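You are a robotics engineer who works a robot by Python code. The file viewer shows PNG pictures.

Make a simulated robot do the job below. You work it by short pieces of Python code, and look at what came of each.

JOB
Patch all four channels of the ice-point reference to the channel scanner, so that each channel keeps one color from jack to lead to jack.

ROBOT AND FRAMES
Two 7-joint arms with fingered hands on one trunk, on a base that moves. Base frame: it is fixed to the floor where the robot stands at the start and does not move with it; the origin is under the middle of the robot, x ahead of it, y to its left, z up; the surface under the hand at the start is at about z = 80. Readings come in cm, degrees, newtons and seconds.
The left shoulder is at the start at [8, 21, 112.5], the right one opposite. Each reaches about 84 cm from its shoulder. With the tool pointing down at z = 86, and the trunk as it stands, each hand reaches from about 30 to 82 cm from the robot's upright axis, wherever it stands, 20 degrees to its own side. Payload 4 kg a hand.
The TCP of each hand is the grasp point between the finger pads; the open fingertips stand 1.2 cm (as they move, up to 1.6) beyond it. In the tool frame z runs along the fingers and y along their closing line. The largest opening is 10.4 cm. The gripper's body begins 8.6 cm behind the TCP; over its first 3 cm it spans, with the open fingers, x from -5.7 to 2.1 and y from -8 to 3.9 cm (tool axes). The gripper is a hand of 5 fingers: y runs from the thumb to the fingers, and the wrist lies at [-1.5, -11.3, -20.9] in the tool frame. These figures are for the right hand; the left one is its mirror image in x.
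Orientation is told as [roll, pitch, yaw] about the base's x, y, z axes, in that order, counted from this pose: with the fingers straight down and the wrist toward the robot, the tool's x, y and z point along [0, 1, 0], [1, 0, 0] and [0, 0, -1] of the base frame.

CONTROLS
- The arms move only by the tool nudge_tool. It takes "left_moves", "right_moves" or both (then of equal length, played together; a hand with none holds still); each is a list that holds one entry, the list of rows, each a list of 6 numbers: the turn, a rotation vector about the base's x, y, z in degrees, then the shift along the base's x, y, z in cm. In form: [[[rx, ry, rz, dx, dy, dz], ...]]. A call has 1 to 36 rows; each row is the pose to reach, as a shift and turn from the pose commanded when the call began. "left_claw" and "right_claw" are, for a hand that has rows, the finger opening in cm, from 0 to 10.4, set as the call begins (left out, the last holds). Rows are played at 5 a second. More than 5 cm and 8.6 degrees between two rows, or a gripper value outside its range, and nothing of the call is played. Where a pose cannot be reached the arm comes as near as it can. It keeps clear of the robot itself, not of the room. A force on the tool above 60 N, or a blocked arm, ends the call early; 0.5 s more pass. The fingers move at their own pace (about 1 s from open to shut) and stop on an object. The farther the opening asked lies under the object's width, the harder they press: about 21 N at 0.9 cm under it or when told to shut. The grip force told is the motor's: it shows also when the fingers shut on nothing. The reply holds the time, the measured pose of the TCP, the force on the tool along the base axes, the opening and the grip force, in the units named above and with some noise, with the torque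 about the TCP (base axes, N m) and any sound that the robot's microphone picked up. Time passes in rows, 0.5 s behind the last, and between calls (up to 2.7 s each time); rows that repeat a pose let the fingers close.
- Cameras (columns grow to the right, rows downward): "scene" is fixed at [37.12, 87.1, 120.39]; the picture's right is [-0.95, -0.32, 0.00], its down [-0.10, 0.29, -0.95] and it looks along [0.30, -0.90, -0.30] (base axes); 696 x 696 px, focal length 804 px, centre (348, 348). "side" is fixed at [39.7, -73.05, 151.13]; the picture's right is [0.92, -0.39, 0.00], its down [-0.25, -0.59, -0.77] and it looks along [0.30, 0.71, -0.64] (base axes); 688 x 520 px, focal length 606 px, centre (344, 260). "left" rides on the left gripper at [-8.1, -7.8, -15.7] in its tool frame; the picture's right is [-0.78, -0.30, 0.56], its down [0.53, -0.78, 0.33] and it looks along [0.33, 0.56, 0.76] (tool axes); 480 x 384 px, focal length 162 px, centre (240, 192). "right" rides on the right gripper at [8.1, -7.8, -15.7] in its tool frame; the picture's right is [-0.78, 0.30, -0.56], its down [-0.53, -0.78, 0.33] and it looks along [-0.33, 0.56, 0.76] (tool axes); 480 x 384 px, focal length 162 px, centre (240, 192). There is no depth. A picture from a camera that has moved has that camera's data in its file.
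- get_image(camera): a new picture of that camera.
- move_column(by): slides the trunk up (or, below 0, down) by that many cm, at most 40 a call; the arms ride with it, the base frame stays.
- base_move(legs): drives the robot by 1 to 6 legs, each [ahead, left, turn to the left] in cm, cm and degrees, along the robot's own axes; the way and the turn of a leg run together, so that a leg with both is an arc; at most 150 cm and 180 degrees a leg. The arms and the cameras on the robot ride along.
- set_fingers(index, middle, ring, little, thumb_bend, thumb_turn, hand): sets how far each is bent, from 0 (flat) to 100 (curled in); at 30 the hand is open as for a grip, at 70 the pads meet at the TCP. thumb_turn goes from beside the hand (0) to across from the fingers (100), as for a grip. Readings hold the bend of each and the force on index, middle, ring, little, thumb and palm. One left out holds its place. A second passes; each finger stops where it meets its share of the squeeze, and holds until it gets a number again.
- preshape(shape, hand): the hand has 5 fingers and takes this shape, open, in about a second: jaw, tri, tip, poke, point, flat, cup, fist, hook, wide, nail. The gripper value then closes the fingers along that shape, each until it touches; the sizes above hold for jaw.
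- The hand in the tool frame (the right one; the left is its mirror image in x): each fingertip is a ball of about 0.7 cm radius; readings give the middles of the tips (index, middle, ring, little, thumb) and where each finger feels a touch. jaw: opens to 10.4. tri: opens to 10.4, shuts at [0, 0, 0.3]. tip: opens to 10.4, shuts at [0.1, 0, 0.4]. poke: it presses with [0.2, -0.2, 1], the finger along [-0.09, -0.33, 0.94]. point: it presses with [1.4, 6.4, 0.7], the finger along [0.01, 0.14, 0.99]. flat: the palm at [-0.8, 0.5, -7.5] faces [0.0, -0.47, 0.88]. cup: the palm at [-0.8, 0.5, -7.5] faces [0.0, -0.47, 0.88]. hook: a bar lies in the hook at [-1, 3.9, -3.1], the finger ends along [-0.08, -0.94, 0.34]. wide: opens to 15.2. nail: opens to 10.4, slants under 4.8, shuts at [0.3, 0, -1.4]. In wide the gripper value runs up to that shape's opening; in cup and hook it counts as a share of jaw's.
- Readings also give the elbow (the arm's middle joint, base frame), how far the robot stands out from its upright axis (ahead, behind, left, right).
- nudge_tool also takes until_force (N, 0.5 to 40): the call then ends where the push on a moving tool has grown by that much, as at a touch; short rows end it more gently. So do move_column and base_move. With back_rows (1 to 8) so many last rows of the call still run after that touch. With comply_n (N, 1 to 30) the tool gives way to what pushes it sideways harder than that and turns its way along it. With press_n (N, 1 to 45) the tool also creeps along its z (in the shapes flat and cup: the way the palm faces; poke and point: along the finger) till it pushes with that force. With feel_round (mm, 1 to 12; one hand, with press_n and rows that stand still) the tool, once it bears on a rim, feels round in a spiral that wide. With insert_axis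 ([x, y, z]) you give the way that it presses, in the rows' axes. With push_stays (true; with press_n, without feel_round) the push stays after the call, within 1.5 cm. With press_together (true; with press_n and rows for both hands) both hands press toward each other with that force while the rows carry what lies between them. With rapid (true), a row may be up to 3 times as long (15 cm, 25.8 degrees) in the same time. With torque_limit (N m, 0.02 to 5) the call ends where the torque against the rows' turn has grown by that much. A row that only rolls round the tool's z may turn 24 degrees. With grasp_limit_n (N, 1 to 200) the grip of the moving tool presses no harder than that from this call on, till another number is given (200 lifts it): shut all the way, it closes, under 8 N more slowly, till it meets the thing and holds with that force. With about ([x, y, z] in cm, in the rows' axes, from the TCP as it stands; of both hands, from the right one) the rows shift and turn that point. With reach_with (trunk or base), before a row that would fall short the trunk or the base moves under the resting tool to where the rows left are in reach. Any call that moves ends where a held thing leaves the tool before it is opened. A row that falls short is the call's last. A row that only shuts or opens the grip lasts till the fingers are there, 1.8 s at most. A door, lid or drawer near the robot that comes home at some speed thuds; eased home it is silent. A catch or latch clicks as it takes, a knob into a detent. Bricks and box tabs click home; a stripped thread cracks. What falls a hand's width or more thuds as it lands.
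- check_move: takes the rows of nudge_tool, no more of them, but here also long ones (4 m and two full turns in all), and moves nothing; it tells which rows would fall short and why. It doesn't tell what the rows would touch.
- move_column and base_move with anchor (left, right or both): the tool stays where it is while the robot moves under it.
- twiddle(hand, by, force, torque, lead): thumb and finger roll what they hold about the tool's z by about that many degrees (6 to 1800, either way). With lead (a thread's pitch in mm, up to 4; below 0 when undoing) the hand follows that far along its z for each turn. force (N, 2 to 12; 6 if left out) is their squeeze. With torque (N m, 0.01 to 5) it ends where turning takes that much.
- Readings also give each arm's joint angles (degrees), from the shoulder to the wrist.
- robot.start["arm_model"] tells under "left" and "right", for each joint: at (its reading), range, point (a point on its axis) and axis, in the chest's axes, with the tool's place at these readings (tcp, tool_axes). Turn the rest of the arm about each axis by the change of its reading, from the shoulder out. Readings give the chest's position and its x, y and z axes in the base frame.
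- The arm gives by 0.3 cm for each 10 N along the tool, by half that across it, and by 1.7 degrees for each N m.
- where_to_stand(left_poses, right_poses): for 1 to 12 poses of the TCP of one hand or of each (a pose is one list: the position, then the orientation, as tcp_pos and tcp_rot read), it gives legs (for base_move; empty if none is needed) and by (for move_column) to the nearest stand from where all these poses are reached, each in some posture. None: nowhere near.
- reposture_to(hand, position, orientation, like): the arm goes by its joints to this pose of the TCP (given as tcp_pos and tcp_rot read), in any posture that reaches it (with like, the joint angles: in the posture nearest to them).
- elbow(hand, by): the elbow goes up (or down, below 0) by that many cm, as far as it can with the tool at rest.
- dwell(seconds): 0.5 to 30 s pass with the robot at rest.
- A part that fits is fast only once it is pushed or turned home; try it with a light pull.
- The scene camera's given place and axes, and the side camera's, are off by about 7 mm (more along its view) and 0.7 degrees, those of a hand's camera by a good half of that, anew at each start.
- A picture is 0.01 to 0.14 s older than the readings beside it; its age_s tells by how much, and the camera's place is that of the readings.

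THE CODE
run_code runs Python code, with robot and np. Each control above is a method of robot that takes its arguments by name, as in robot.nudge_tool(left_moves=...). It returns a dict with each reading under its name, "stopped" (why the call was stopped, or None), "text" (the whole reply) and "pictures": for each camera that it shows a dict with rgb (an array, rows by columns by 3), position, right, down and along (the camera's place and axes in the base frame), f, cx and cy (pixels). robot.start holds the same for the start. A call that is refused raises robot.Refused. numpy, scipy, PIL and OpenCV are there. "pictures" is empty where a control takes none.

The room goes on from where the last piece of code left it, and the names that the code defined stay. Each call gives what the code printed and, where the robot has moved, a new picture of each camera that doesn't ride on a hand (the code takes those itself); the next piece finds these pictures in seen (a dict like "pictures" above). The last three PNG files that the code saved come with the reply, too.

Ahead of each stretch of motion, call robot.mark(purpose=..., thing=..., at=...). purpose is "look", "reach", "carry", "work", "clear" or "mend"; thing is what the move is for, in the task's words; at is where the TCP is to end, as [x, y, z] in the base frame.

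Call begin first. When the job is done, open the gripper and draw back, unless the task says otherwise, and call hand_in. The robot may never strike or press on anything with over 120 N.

Request:
begin()

```text
The code runs in /workdir/runs/start0.
time: 0.0
left_tcp_pos: [48.04, 23.98, 114.71]
left_tcp_rot: [0.8, -1.2, 0.0]
left_ft_force: [0.3, -0.6, -0.3]
left_torque: [-0.03, -0.03, 0.01]
left_grip_width: 10.4
left_grasp_force: 0.0
left_shape: jaw
left_bend: [30.0, 30.0, 30.0, 30.0, 30.0, 97.0]
left_finger forces: [0.0, 0.0, 0.0, 0.0, 0.0, 0.0]
left_fingertips: [[-0.59, 5.73, 0.31], [1.15, 5.9, 0.38], [2.69, 6.01, 0.06], [4.31, 5.69, -1.89], [-0.02, -5.94, 0.17]]
left_joint angles: [49.1, 94.1, -34.3, 103.9, 72.5, -117.6, 40.5]
left_elbow: [26.86, 44.58, 113.05]
right_tcp_pos: [55.3, -23.31, 117.17]
right_tcp_rot: [0.0, -2.2, 0.2]
right_ft_force: [1.0, 0.5, -0.6]
right_torque: [-0.02, 0.02, -0.01]
right_grip_width: 10.35
right_grasp_force: 0.2
right_shape: jaw
right_bend: [30.0, 30.0, 30.0, 30.0, 30.0, 97.0]
right_finger forces: [0.0, 0.0, 0.0, 0.1, 0.0, 0.1]
right_fingertips: [[0.65, 5.82, 0.32], [-1.04, 5.93, 0.45], [-2.8, 5.89, -0.05], [-4.32, 5.75, -1.95], [0.03, -5.86, 0.24]]
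right_joint angles: [34.5, 94.8, -31.6, 87.5, 55.8, -117.6, 29.9]
right_elbow: [32.33, -38.79, 113.28]
trunk travel left (down, up): [-50.0, 34.0]
robot x, y, heading: [-0.19, 0.07, -0.1]
stands out: [62.8, 26.9, 51.7, 47.0]
chest position: [3.55, -0.57, 112.8]
chest axes: [[0.9995, 0.0002, -0.032], [-0.0001, 1.0, 0.0046], [0.032, -0.0046, 0.9995]]
at 0 s; pictures: scene, side
```

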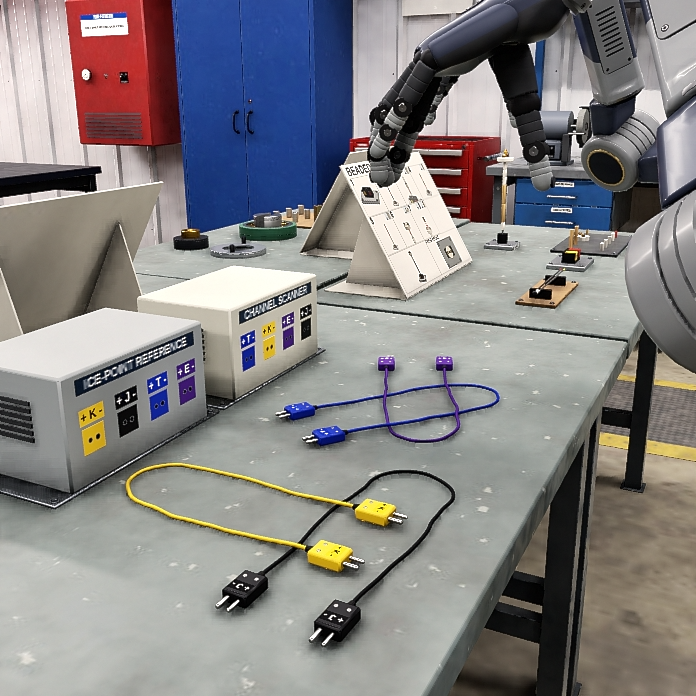

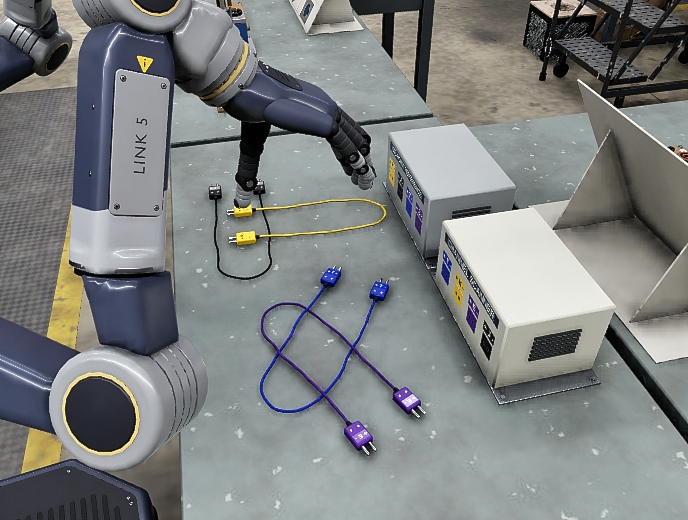

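```python
import numpy as np, json
from PIL import Image
print(robot.start.keys())
print(robot.start['arm_model'])
P={}
for c in ['scene','side','left','right']:
    r=robot.get_image(camera=c)
    p=r['pictures'][c]
    P[c]=p
    print(c,{k:v for k,v in p.items() if k!='rgb'})
def save(p,name,box=None,s=2):
    im=Image.fromarray(np.asarray(p['rgb']).astype(np.uint8))
    if box: im=im.crop(box)
    im=im.resize((int(im.width*s),int(im.height*s)),Image.LANCZOS)
    im.save(name)
save(P['left'],'l.png',s=2.5);save(P['right'],'r.png',s=2.5)
save(P['scene'],'s.png',(0,250,360,520),4)
```

```text
dict_keys(['stopped', 'text', 'time', 'left_tcp_pos', 'left_tcp_rot', 'left_ft_force', 'left_torque', 'left_grip_width', 'left_grasp_force', 'left_shape', 'left_bend', 'left_finger forces', 'left_fingertips', 'left_joint angles', 'left_elbow', 'right_tcp_pos', 'right_tcp_rot', 'right_ft_force', 'right_torque', 'right_grip_width', 'right_grasp_force', 'right_shape', 'right_bend', 'right_finger forces', 'right_fingertips', 'right_joint angles', 'right_elbow', 'trunk travel left (down, up)', 'robot x, y, heading', 'stands out', 'chest position', 'chest axes', 'pictures', 'arm_model'])
{'left': {'at': [49.15, 94.14, -34.33, 103.91, 72.52, -117.57, 40.52], 'range': [[-107.0, 107.0], [-66.0, 124.0], [-147.0, 147.0], [2.0, 147.0], [-164.0, 164.0], [-115.0, 115.0], [-172.0, 172.0]], 'point': [[4.19, 21.54, 6.7], [4.42, 21.51, -0.3], [10.27, 28.31, 0.51], [23.19, 44.97, 0.71], [23.62, 38.14, 7.73], [27.58, 26.32, 23.88], [32.25, 26.35, 18.66]], 'axis': [[-0.032, 0.0046, 0.9995], [0.7559, -0.6541, 0.0272], [-0.6499, -0.7547, -0.0895], [0.6688, -0.512, -0.5391], [-0.1942, 0.5796, -0.7914], [-0.4836, -0.7585, -0.4369], [-0.6667, -0.0042, 0.7453]], 'slides': [False, False, False, False, False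, False, False], 'tcp': [40.65, 24.93, 3.98], 'tool_axes': [[-0.0009, 1.0, 0.0048], [0.9965, 0.0005, 0.0839], [0.0839, 0.0049, -0.9965]]}, 'right': {'at': [34.49, 94.76, -31.55, 87.5, 55.8, -117.61, 29.89], 'range': [[-107.0, 107.0], [-66.0, 124.0], [-147.0, 147.0], [2.0, 147.0], [-164.0, 164.0], [-115.0, 115.0], [-172.0, 172.0]], 'point': [[4.19, -20.45, 6.89], [4.41, -20.49, -0.1], [11.77, -25.56, 0.9], [28.53, -38.36, 1.54], [29.28, -32.87, 9.63], [34.31, -23.68, 27.14], [39.07, -23.71, 22.01]], 'axis': [[0.032, -0.0046, -0.9995], [-0.5662, -0.8242, -0.0143], [0.8182, -0.564, 0.1118], [-0.5349, -0.6753, 0.5078], [0.2463, 0.4502, 0.8583], [0.3679, -0.8627, 0.347], [0.6804, -0.0046, -0.7328]], 'slides': [False, False, False, False, False, False, False], 'tcp': [47.73, -22.32, 7.48], 'tool_axes': [[-0.003, 1.0, -0.0091], [0.9947, 0.004, 0.1023], [0.1024, -0.0087, -0.9947]]}}
scene {'position': array([ 37.12,  87.1 , 120.39]), 'right': array([-0.9478, -0.3188,  0.    ]), 'down': array([-0.0971,  0.2886, -0.9525]), 'along': array([ 0.3037, -0.9028, -0.3045]), 'f': 803.5, 'cx': 348.0, 'cy': 348.0, 'age_s': 0.049}
side {'position': array([ 39.7 , -73.05, 151.13]), 'right': array([ 0.9205, -0.3909,  0.    ]), 'down': array([-0.2507, -0.5903, -0.7673]), 'along': array([ 0.2999,  0.7062, -0.6413]), 'f': 605.6, 'cx': 344.0, 'cy': 260.0, 'age_s': 0.033}
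left {'position': array([ 39.99,  15.5 , 130.14]), 'right': array([-0.2851, -0.7676, -0.574 ]), 'down': array([-0.7698,  0.5403, -0.3401]), 'along': array([ 0.5711,  0.3448, -0.7449]), 'f': 162.4, 'cx': 240.0, 'cy': 192.0, 'age_s': 0.045}
right {'position': array([ 46.97, -15.26, 132.73]), 'right': array([ 0.2771, -0.7749,  0.5682]), 'down': array([-0.7611, -0.5379, -0.3624]), 'along': array([ 0.5865, -0.332 , -0.7388]), 'f': 162.4, 'cx': 240.0, 'cy': 192.0, 'age_s': 0.044}
at 0 s; pictures: l.png, r.png, s.png
```

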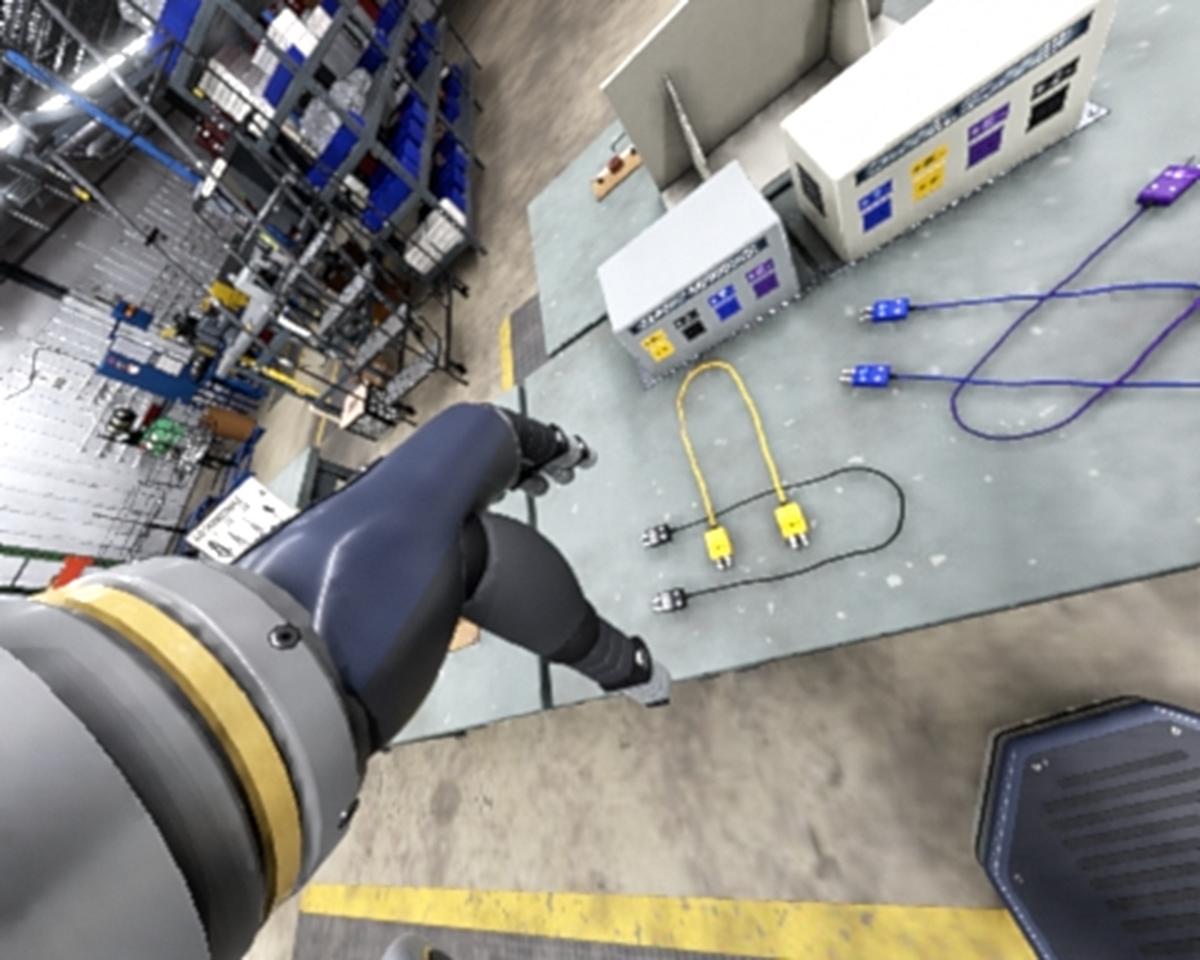

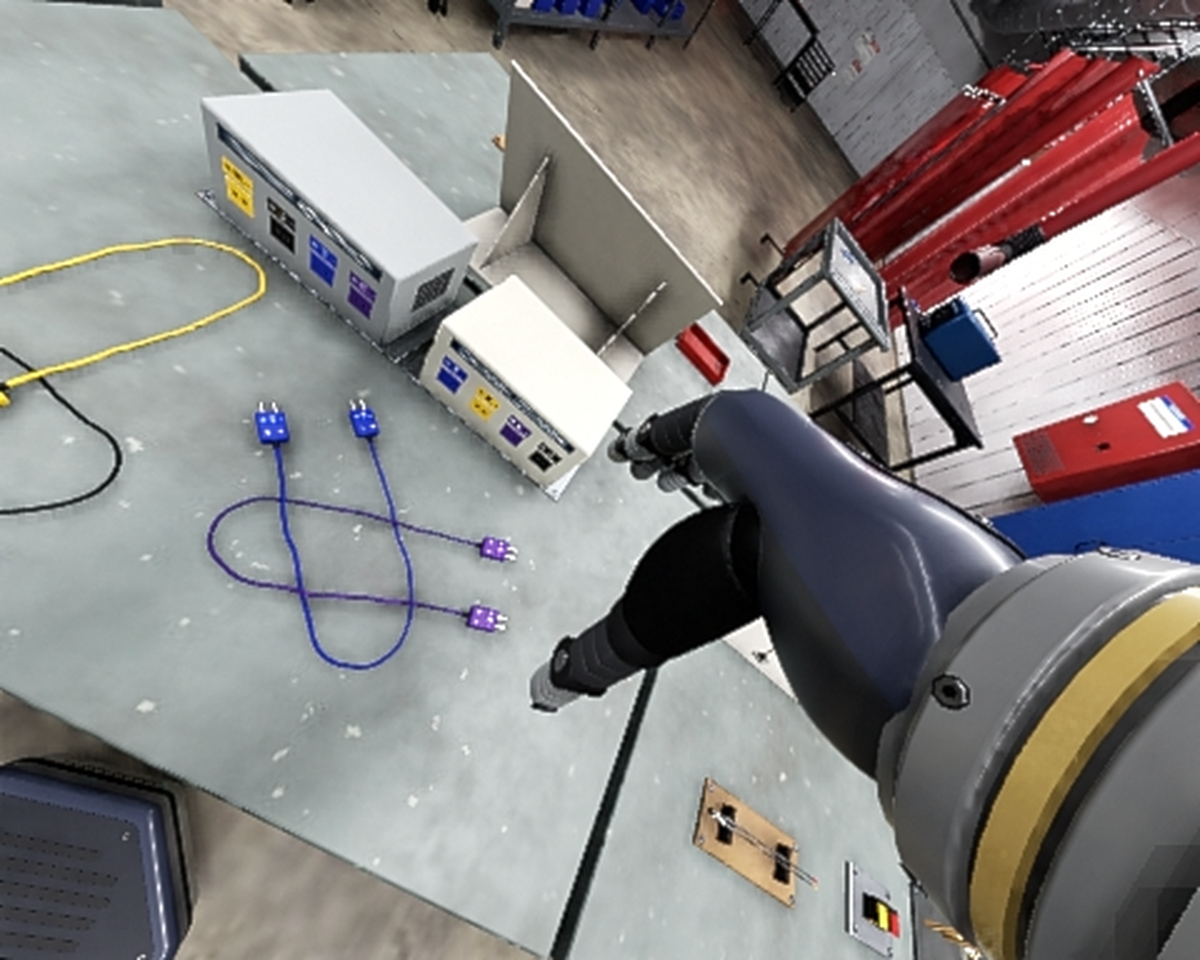

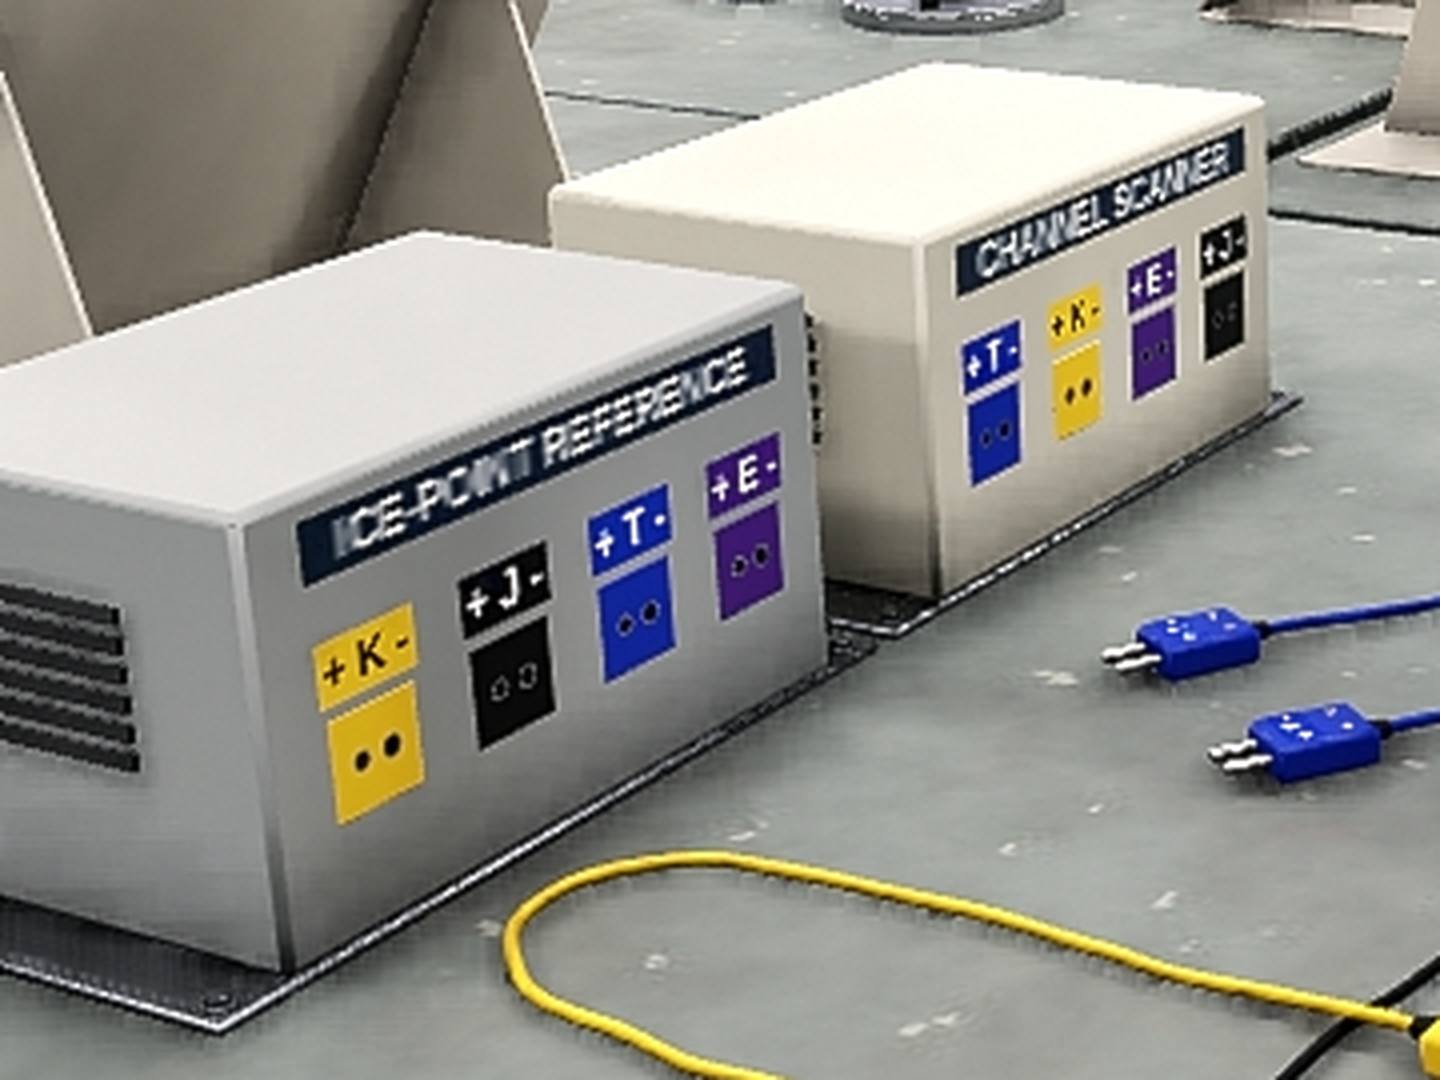

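```python
def avg(c,n=8):
    ps=[robot.get_image(camera=c)['pictures'][c] for _ in range(n)]
    p=dict(ps[0]); p['rgb']=np.mean([np.asarray(q['rgb']).astype(float) for q in ps],0)
    for k in ['position','right','down','along']:
        p[k]=np.mean([q[k] for q in ps],0)
    return p
for c in P: P[c]=avg(c,6)
P0=dict(P)
save(P['scene'],'a.png',(200,485,420,655),6)
save(P['scene'],'b.png',(260,340,510,460),6)
save(P['side'],'c.png',(190,160,440,470),4)
```

```text
at 0 s; pictures: a.png, b.png, c.png
```

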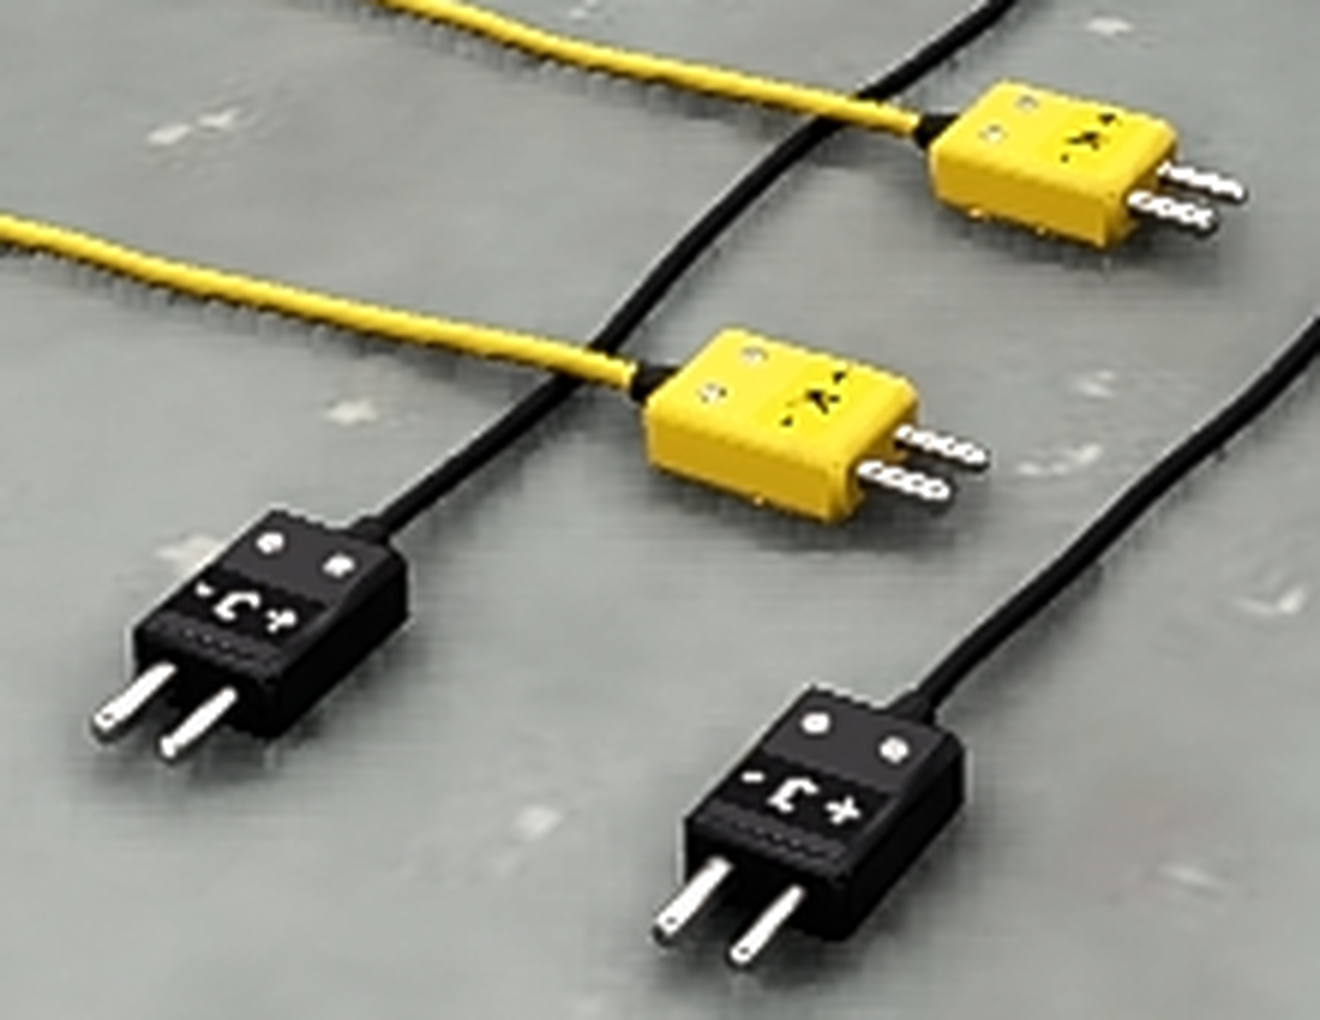

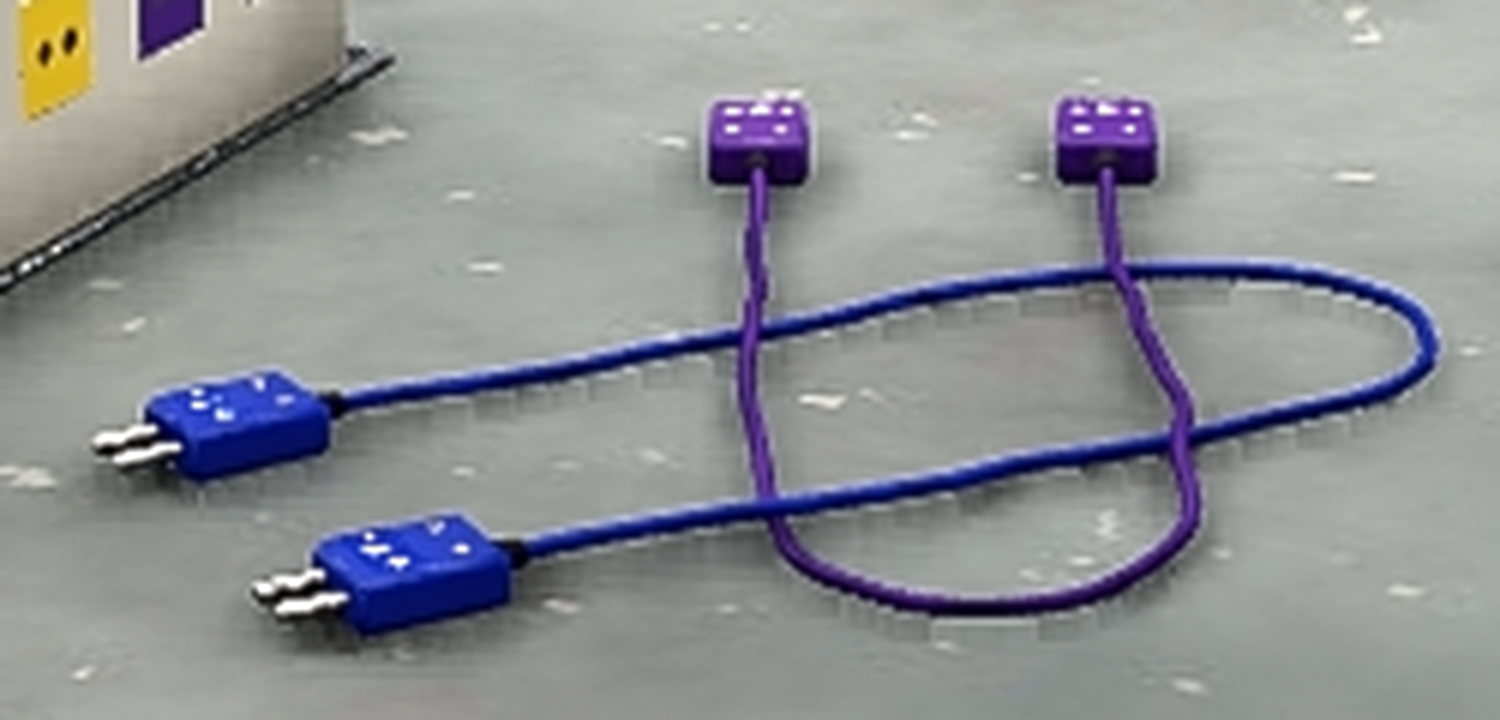

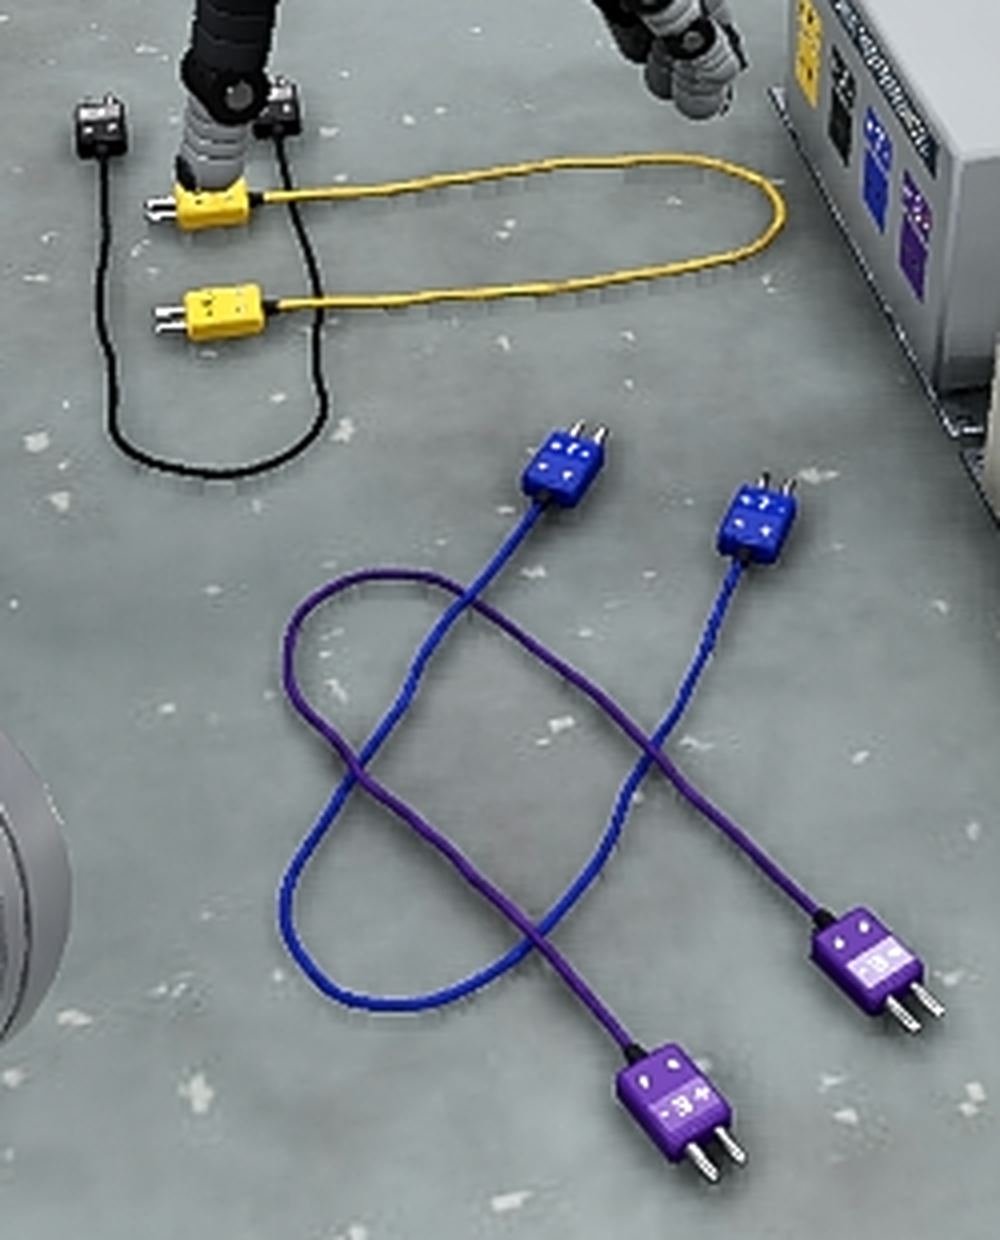

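```python
from PIL import ImageDraw, ImageFont
from scipy.spatial.transform import Rotation as Rot
from scipy.optimize import least_squares
import cv2
def crop(p,box,s,pts=None,lines=None,grid=10,gamma=1.0):
    x0,y0,x1,y1=[int(v) for v in box]
    a=np.clip(np.asarray(p['rgb']).astype(float),0,255)
    if gamma!=1: a=255*(a/255)**gamma
    im=Image.fromarray(a.astype(np.uint8)).crop((x0,y0,x1,y1)).resize((int((x1-x0)*s),int((y1-y0)*s)),Image.BICUBIC)
    d=ImageDraw.Draw(im)
    if grid:
        for x in range((x0//grid+1)*grid,x1,grid):
            d.line([((x-x0)*s,0),((x-x0)*s,8)],fill=(255,0,0)); d.text(((x-x0)*s+2,8),str(x),fill=(255,0,0))
        for y in range((y0//grid+1)*grid,y1,grid):
            d.line([(0,(y-y0)*s),(8,(y-y0)*s)],fill=(255,0,0)); d.text((10,(y-y0)*s-4),str(y),fill=(255,0,0))
    for l in (lines or []):
        col=(0,255,0)
        if isinstance(l,tuple): l,col=l
        d.line([((u-x0)*s,(v-y0)*s) for u,v in l],fill=col,width=1)
    for q in (pts if pts is not None else []):
        u,v=(q[0]-x0)*s,(q[1]-y0)*s
        d.line([(u-4,v),(u+4,v)],fill=(255,0,0)); d.line([(u,v-4),(u,v+4)],fill=(255,0,0))
    return im
def proj(p,X):
    X=np.asarray(X,float); d=X-p['position']
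    z=d@p['along']
    return np.stack([p['cx']+p['f']*(d@p['right'])/z,p['cy']+p['f']*(d@p['down'])/z],-1)
def ray(p,uv):
    d=p['along']+p['right']*(uv[0]-p['cx'])/p['f']+p['down']*(uv[1]-p['cy'])/p['f']
    return d/np.linalg.norm(d)
def onz(p,uv,z):
    d=ray(p,uv); return p['position']+d*(z-p['position'][2])/d[2]
def tri(obs):
    A=np.zeros((3,3));b=np.zeros(3)
    for p,uv in obs:
        d=ray(p,uv);M=np.eye(3)-np.outer(d,d);A+=M;b+=M@p['position']
    X=np.linalg.solve(A,b)
    return X,[np.round(proj(p,X)-uv,1) for p,uv in obs]
np.set_printoptions(precision=2,suppress=True,linewidth=160)
crop(P['scene'],(45,300,220,515),6).save('a.png')
crop(P['scene'],(190,255,335,415),8).save('b.png')
crop(P['side'],(375,115,625,415),4.5).save('c.png')
```

```text
at 0 s; pictures: a.png, b.png, c.png
```

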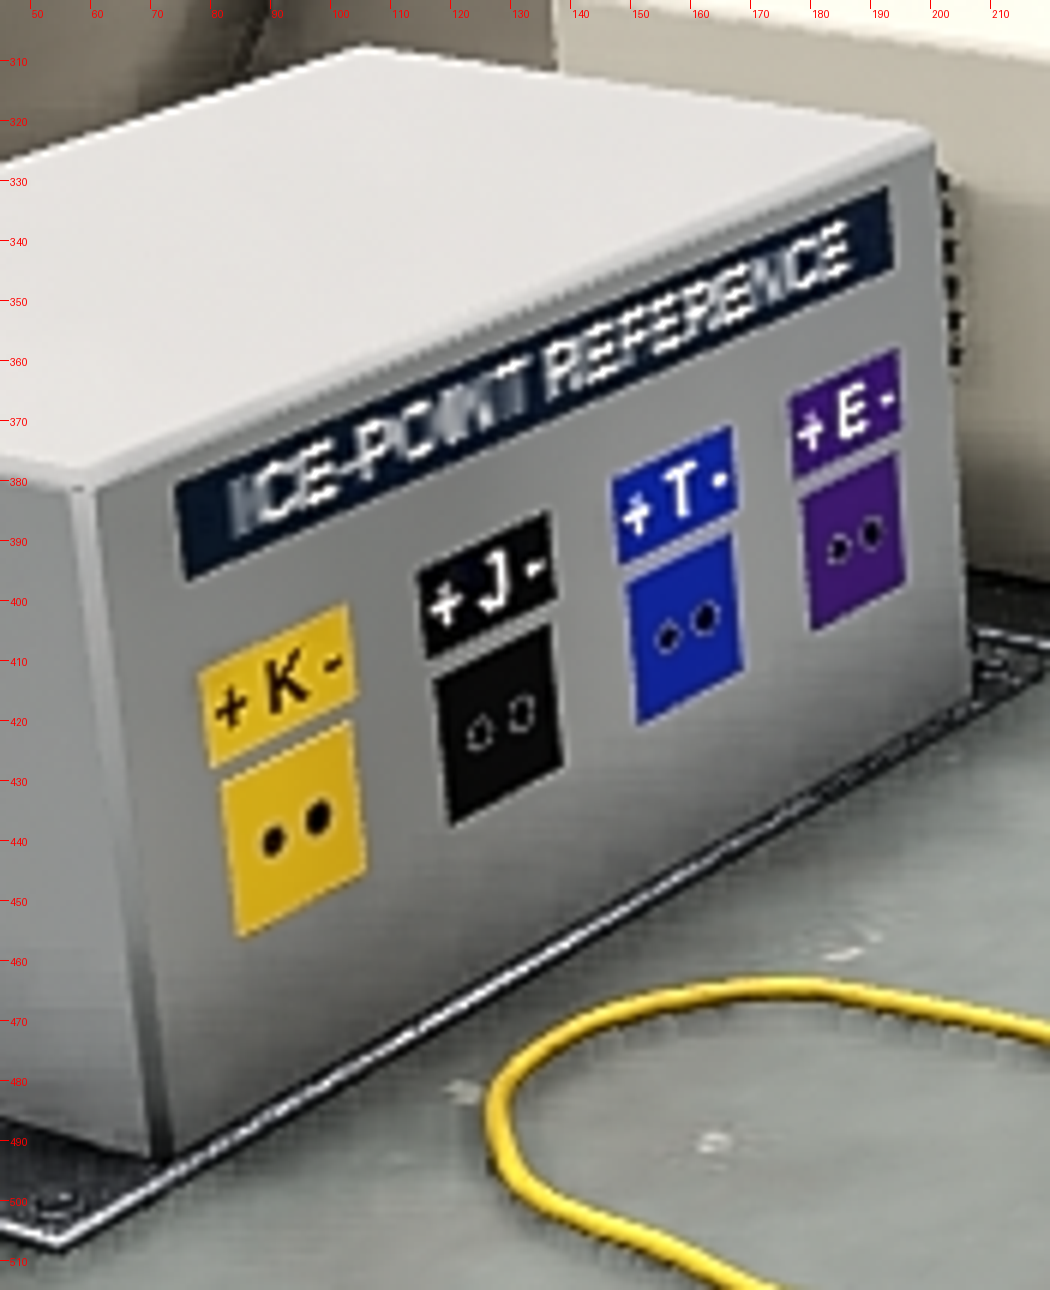

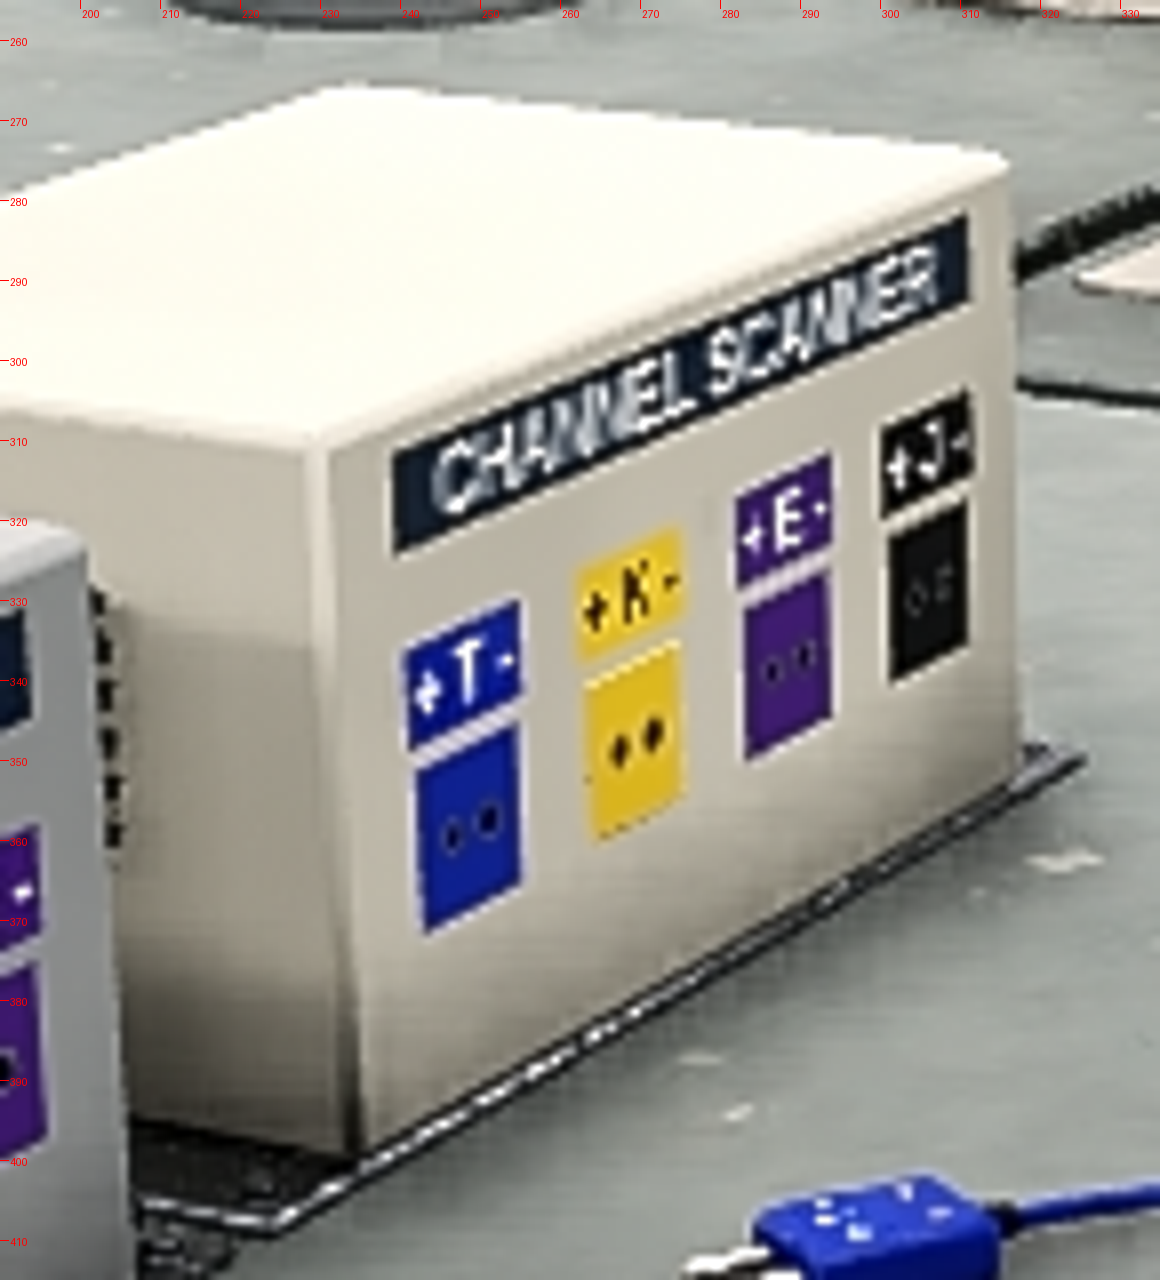

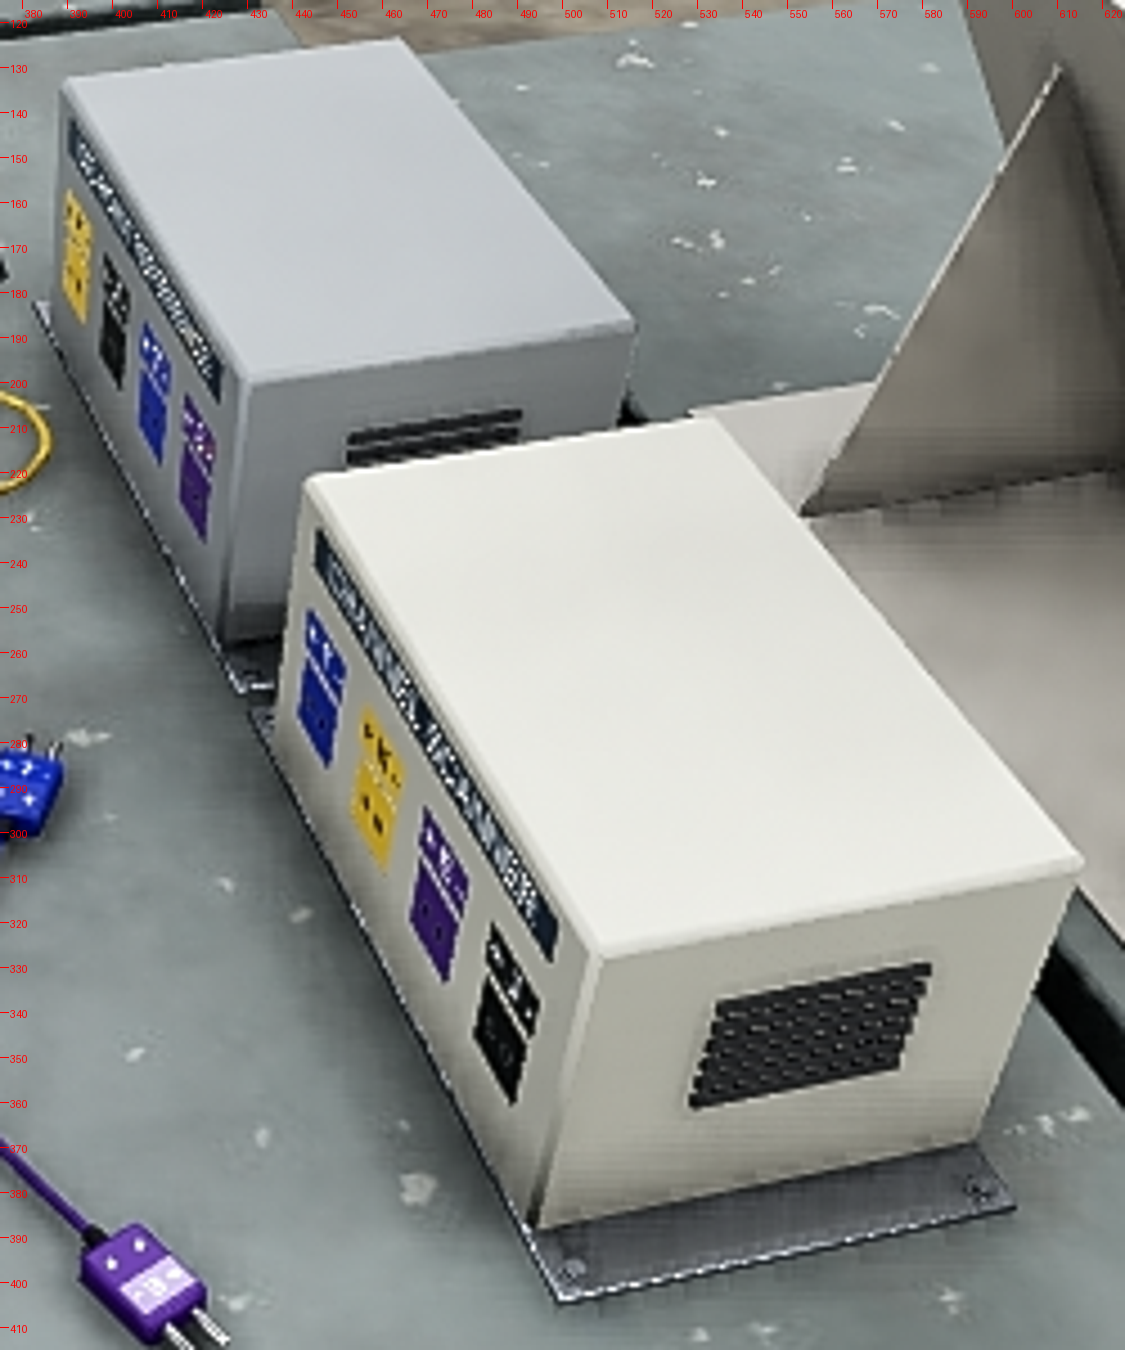

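```python
S,D,L,R=P['scene'],P['side'],P['left'],P['right']
A=lambda x,y:np.array([45+x/6,300+y/6]); B=lambda x,y:np.array([190+x/8,255+y/8]); C=lambda x,y:np.array([375+x/4.5,115+y/4.5])
H=lambda x,y:np.array([x/2.5,y/2.5])
feat={
'IK':[(S,A(295,829)),(D,C(76,281)),(L,H(660,350)),(R,H(240,195))],
'IJ':[(S,A(501,724)),(D,C(113,347)),(L,H(693,329)),(R,H(282,233))],
'IT':[(S,A(686,627)),(D,C(152,420)),(L,H(727,307)),(R,H(322,269))],
'IE':[(S,A(855,541)),(D,C(195,497)),(L,H(765,283)),(R,H(361,303))],
'ST':[(S,B(470,828)),(D,C(316,717)),(L,H(878,213)),(R,H(449,380))],
'SK':[(S,B(637,742)),(D,C(372,813)),(L,H(929,183)),(R,H(480,409))],
'SE':[(S,B(788,662)),(D,C(433,921)),(L,H(986,147)),(R,H(511,436))],
'SJ':[(S,B(929,591)),(D,C(499,1043)),(L,H(1048,106)),(R,H(541,463))],
}
for k,o in feat.items(): print(k,*tri(o))
a=lambda x,y:np.array([200+x/6,485+y/6]); b=lambda x,y:np.array([260+x/6,340+y/6]); c=lambda x,y:np.array([190+x/4,160+y/4])
pf={'K1':[(S,a(780,392)),(D,c(212,200)),(L,H(718,542))],
'K2':[(S,a(1055,135)),(D,c(224,302)),(L,H(791,519))],
'J1':[(S,a(825,778)),(D,c(101,118)),(L,H(671,601))],
'J2':[(S,a(268,590)),(D,c(278,100)),(L,H(657,535))],
'T1':[(S,b(412,550)),(D,c(564,458)),(L,H(872,374)),(R,H(272,424))],
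'T2':[(S,b(235,400)),(D,c(757,514)),(L,H(890,309)),(R,H(364,419))],
'E1':[(S,b(1106,118)),(D,c(676,1095)),(R,H(484,617))],
'E2':[(S,b(759,120)),(D,c(870,954)),(L,H(1170,183)),(R,H(496,547))]}
for k,o in pf.items(): print(k,*tri(o))
crop(L,(230,0,480,260),5).save('a.png')
crop(R,(0,20,260,280),5).save('b.png')
```

```text
IK [89.19 19.68 84.82] [array([-2. , -4.2]), array([-2. ,  2.4]), array([-1.5,  0.2]), array([1.5, 1.7])]
IJ [88.31 14.18 84.81] [array([-0.7, -4. ]), array([-1.8,  2.7]), array([-1.8,  0.4]), array([1.5, 1.3])]
IT [87.45  8.76 84.77] [array([ 0.1, -3.1]), array([-1.5,  2.3]), array([-1.8,  0.6]), array([1.3, 0.8])]
IE [86.62  3.26 84.72] [array([ 0.8, -2.9]), array([-1.1,  2.5]), array([-2. ,  0.7]), array([1. , 0.5])]
ST [ 84.34 -10.51  84.76] [array([ 2.5, -2.1]), array([-0.5,  2.7]), array([-3.2,  0.7]), array([0.5, 0.4])]
SK [ 83.4  -15.83  84.74] [array([ 3. , -1.4]), array([-1.1,  3.5]), array([-3.4,  0.2]), array([ 0.3, -0.2])]
SE [ 82.56 -21.27  84.75] [array([ 3.6, -1.2]), array([-0.7,  3.7]), array([-3.8,  0.3]), array([ 0.1, -0.4])]
SJ [ 81.74 -26.79  84.71] [array([ 4.1, -1.2]), array([0.2, 3.6]), array([-3.5,  0.6]), array([-0.1, -1. ])]
K1 [59.47 26.35 80.51] [array([-1.8, -3.3]), array([-2. ,  2.9]), array([-1.4, -0.5])]
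K2 [57.61 17.59 80.73] [array([-0.6, -3.6]), array([-2.2,  3.5]), array([-2.2, -0.7])]
J1 [55.76 35.32 80.72] [array([-4. , -4.6]), array([-3.3,  3.6]), array([-1.7, -1. ])]
J2 [64.84 33.53 80.54] [array([-3.9, -4.4]), array([-3.1,  3.8]), array([-1.4, -0.8])]
T1 [68.3   1.23 80.65] [array([ 1.7, -2.2]), array([-2.5,  3. ]), array([-3.2, -0.4]), array([1.1, 0.2])]
T2 [74.71 -5.22 80.56] [array([ 2.2, -1.2]), array([-1.9,  2.6]), array([-3.2, -0.5]), array([0.6, 0.4])]
E1 [ 60.21 -30.    80.61] [array([3. , 0.3]), array([0.2, 0.7]), array([ 0.3, -1.7])]
E2 [ 68.72 -27.47  80.47] [array([3.7, 0.1]), array([-1. ,  2.3]), array([-3.7, -0.9]), array([-0. , -0.6])]
at 0 s; pictures: a.png, b.png
```

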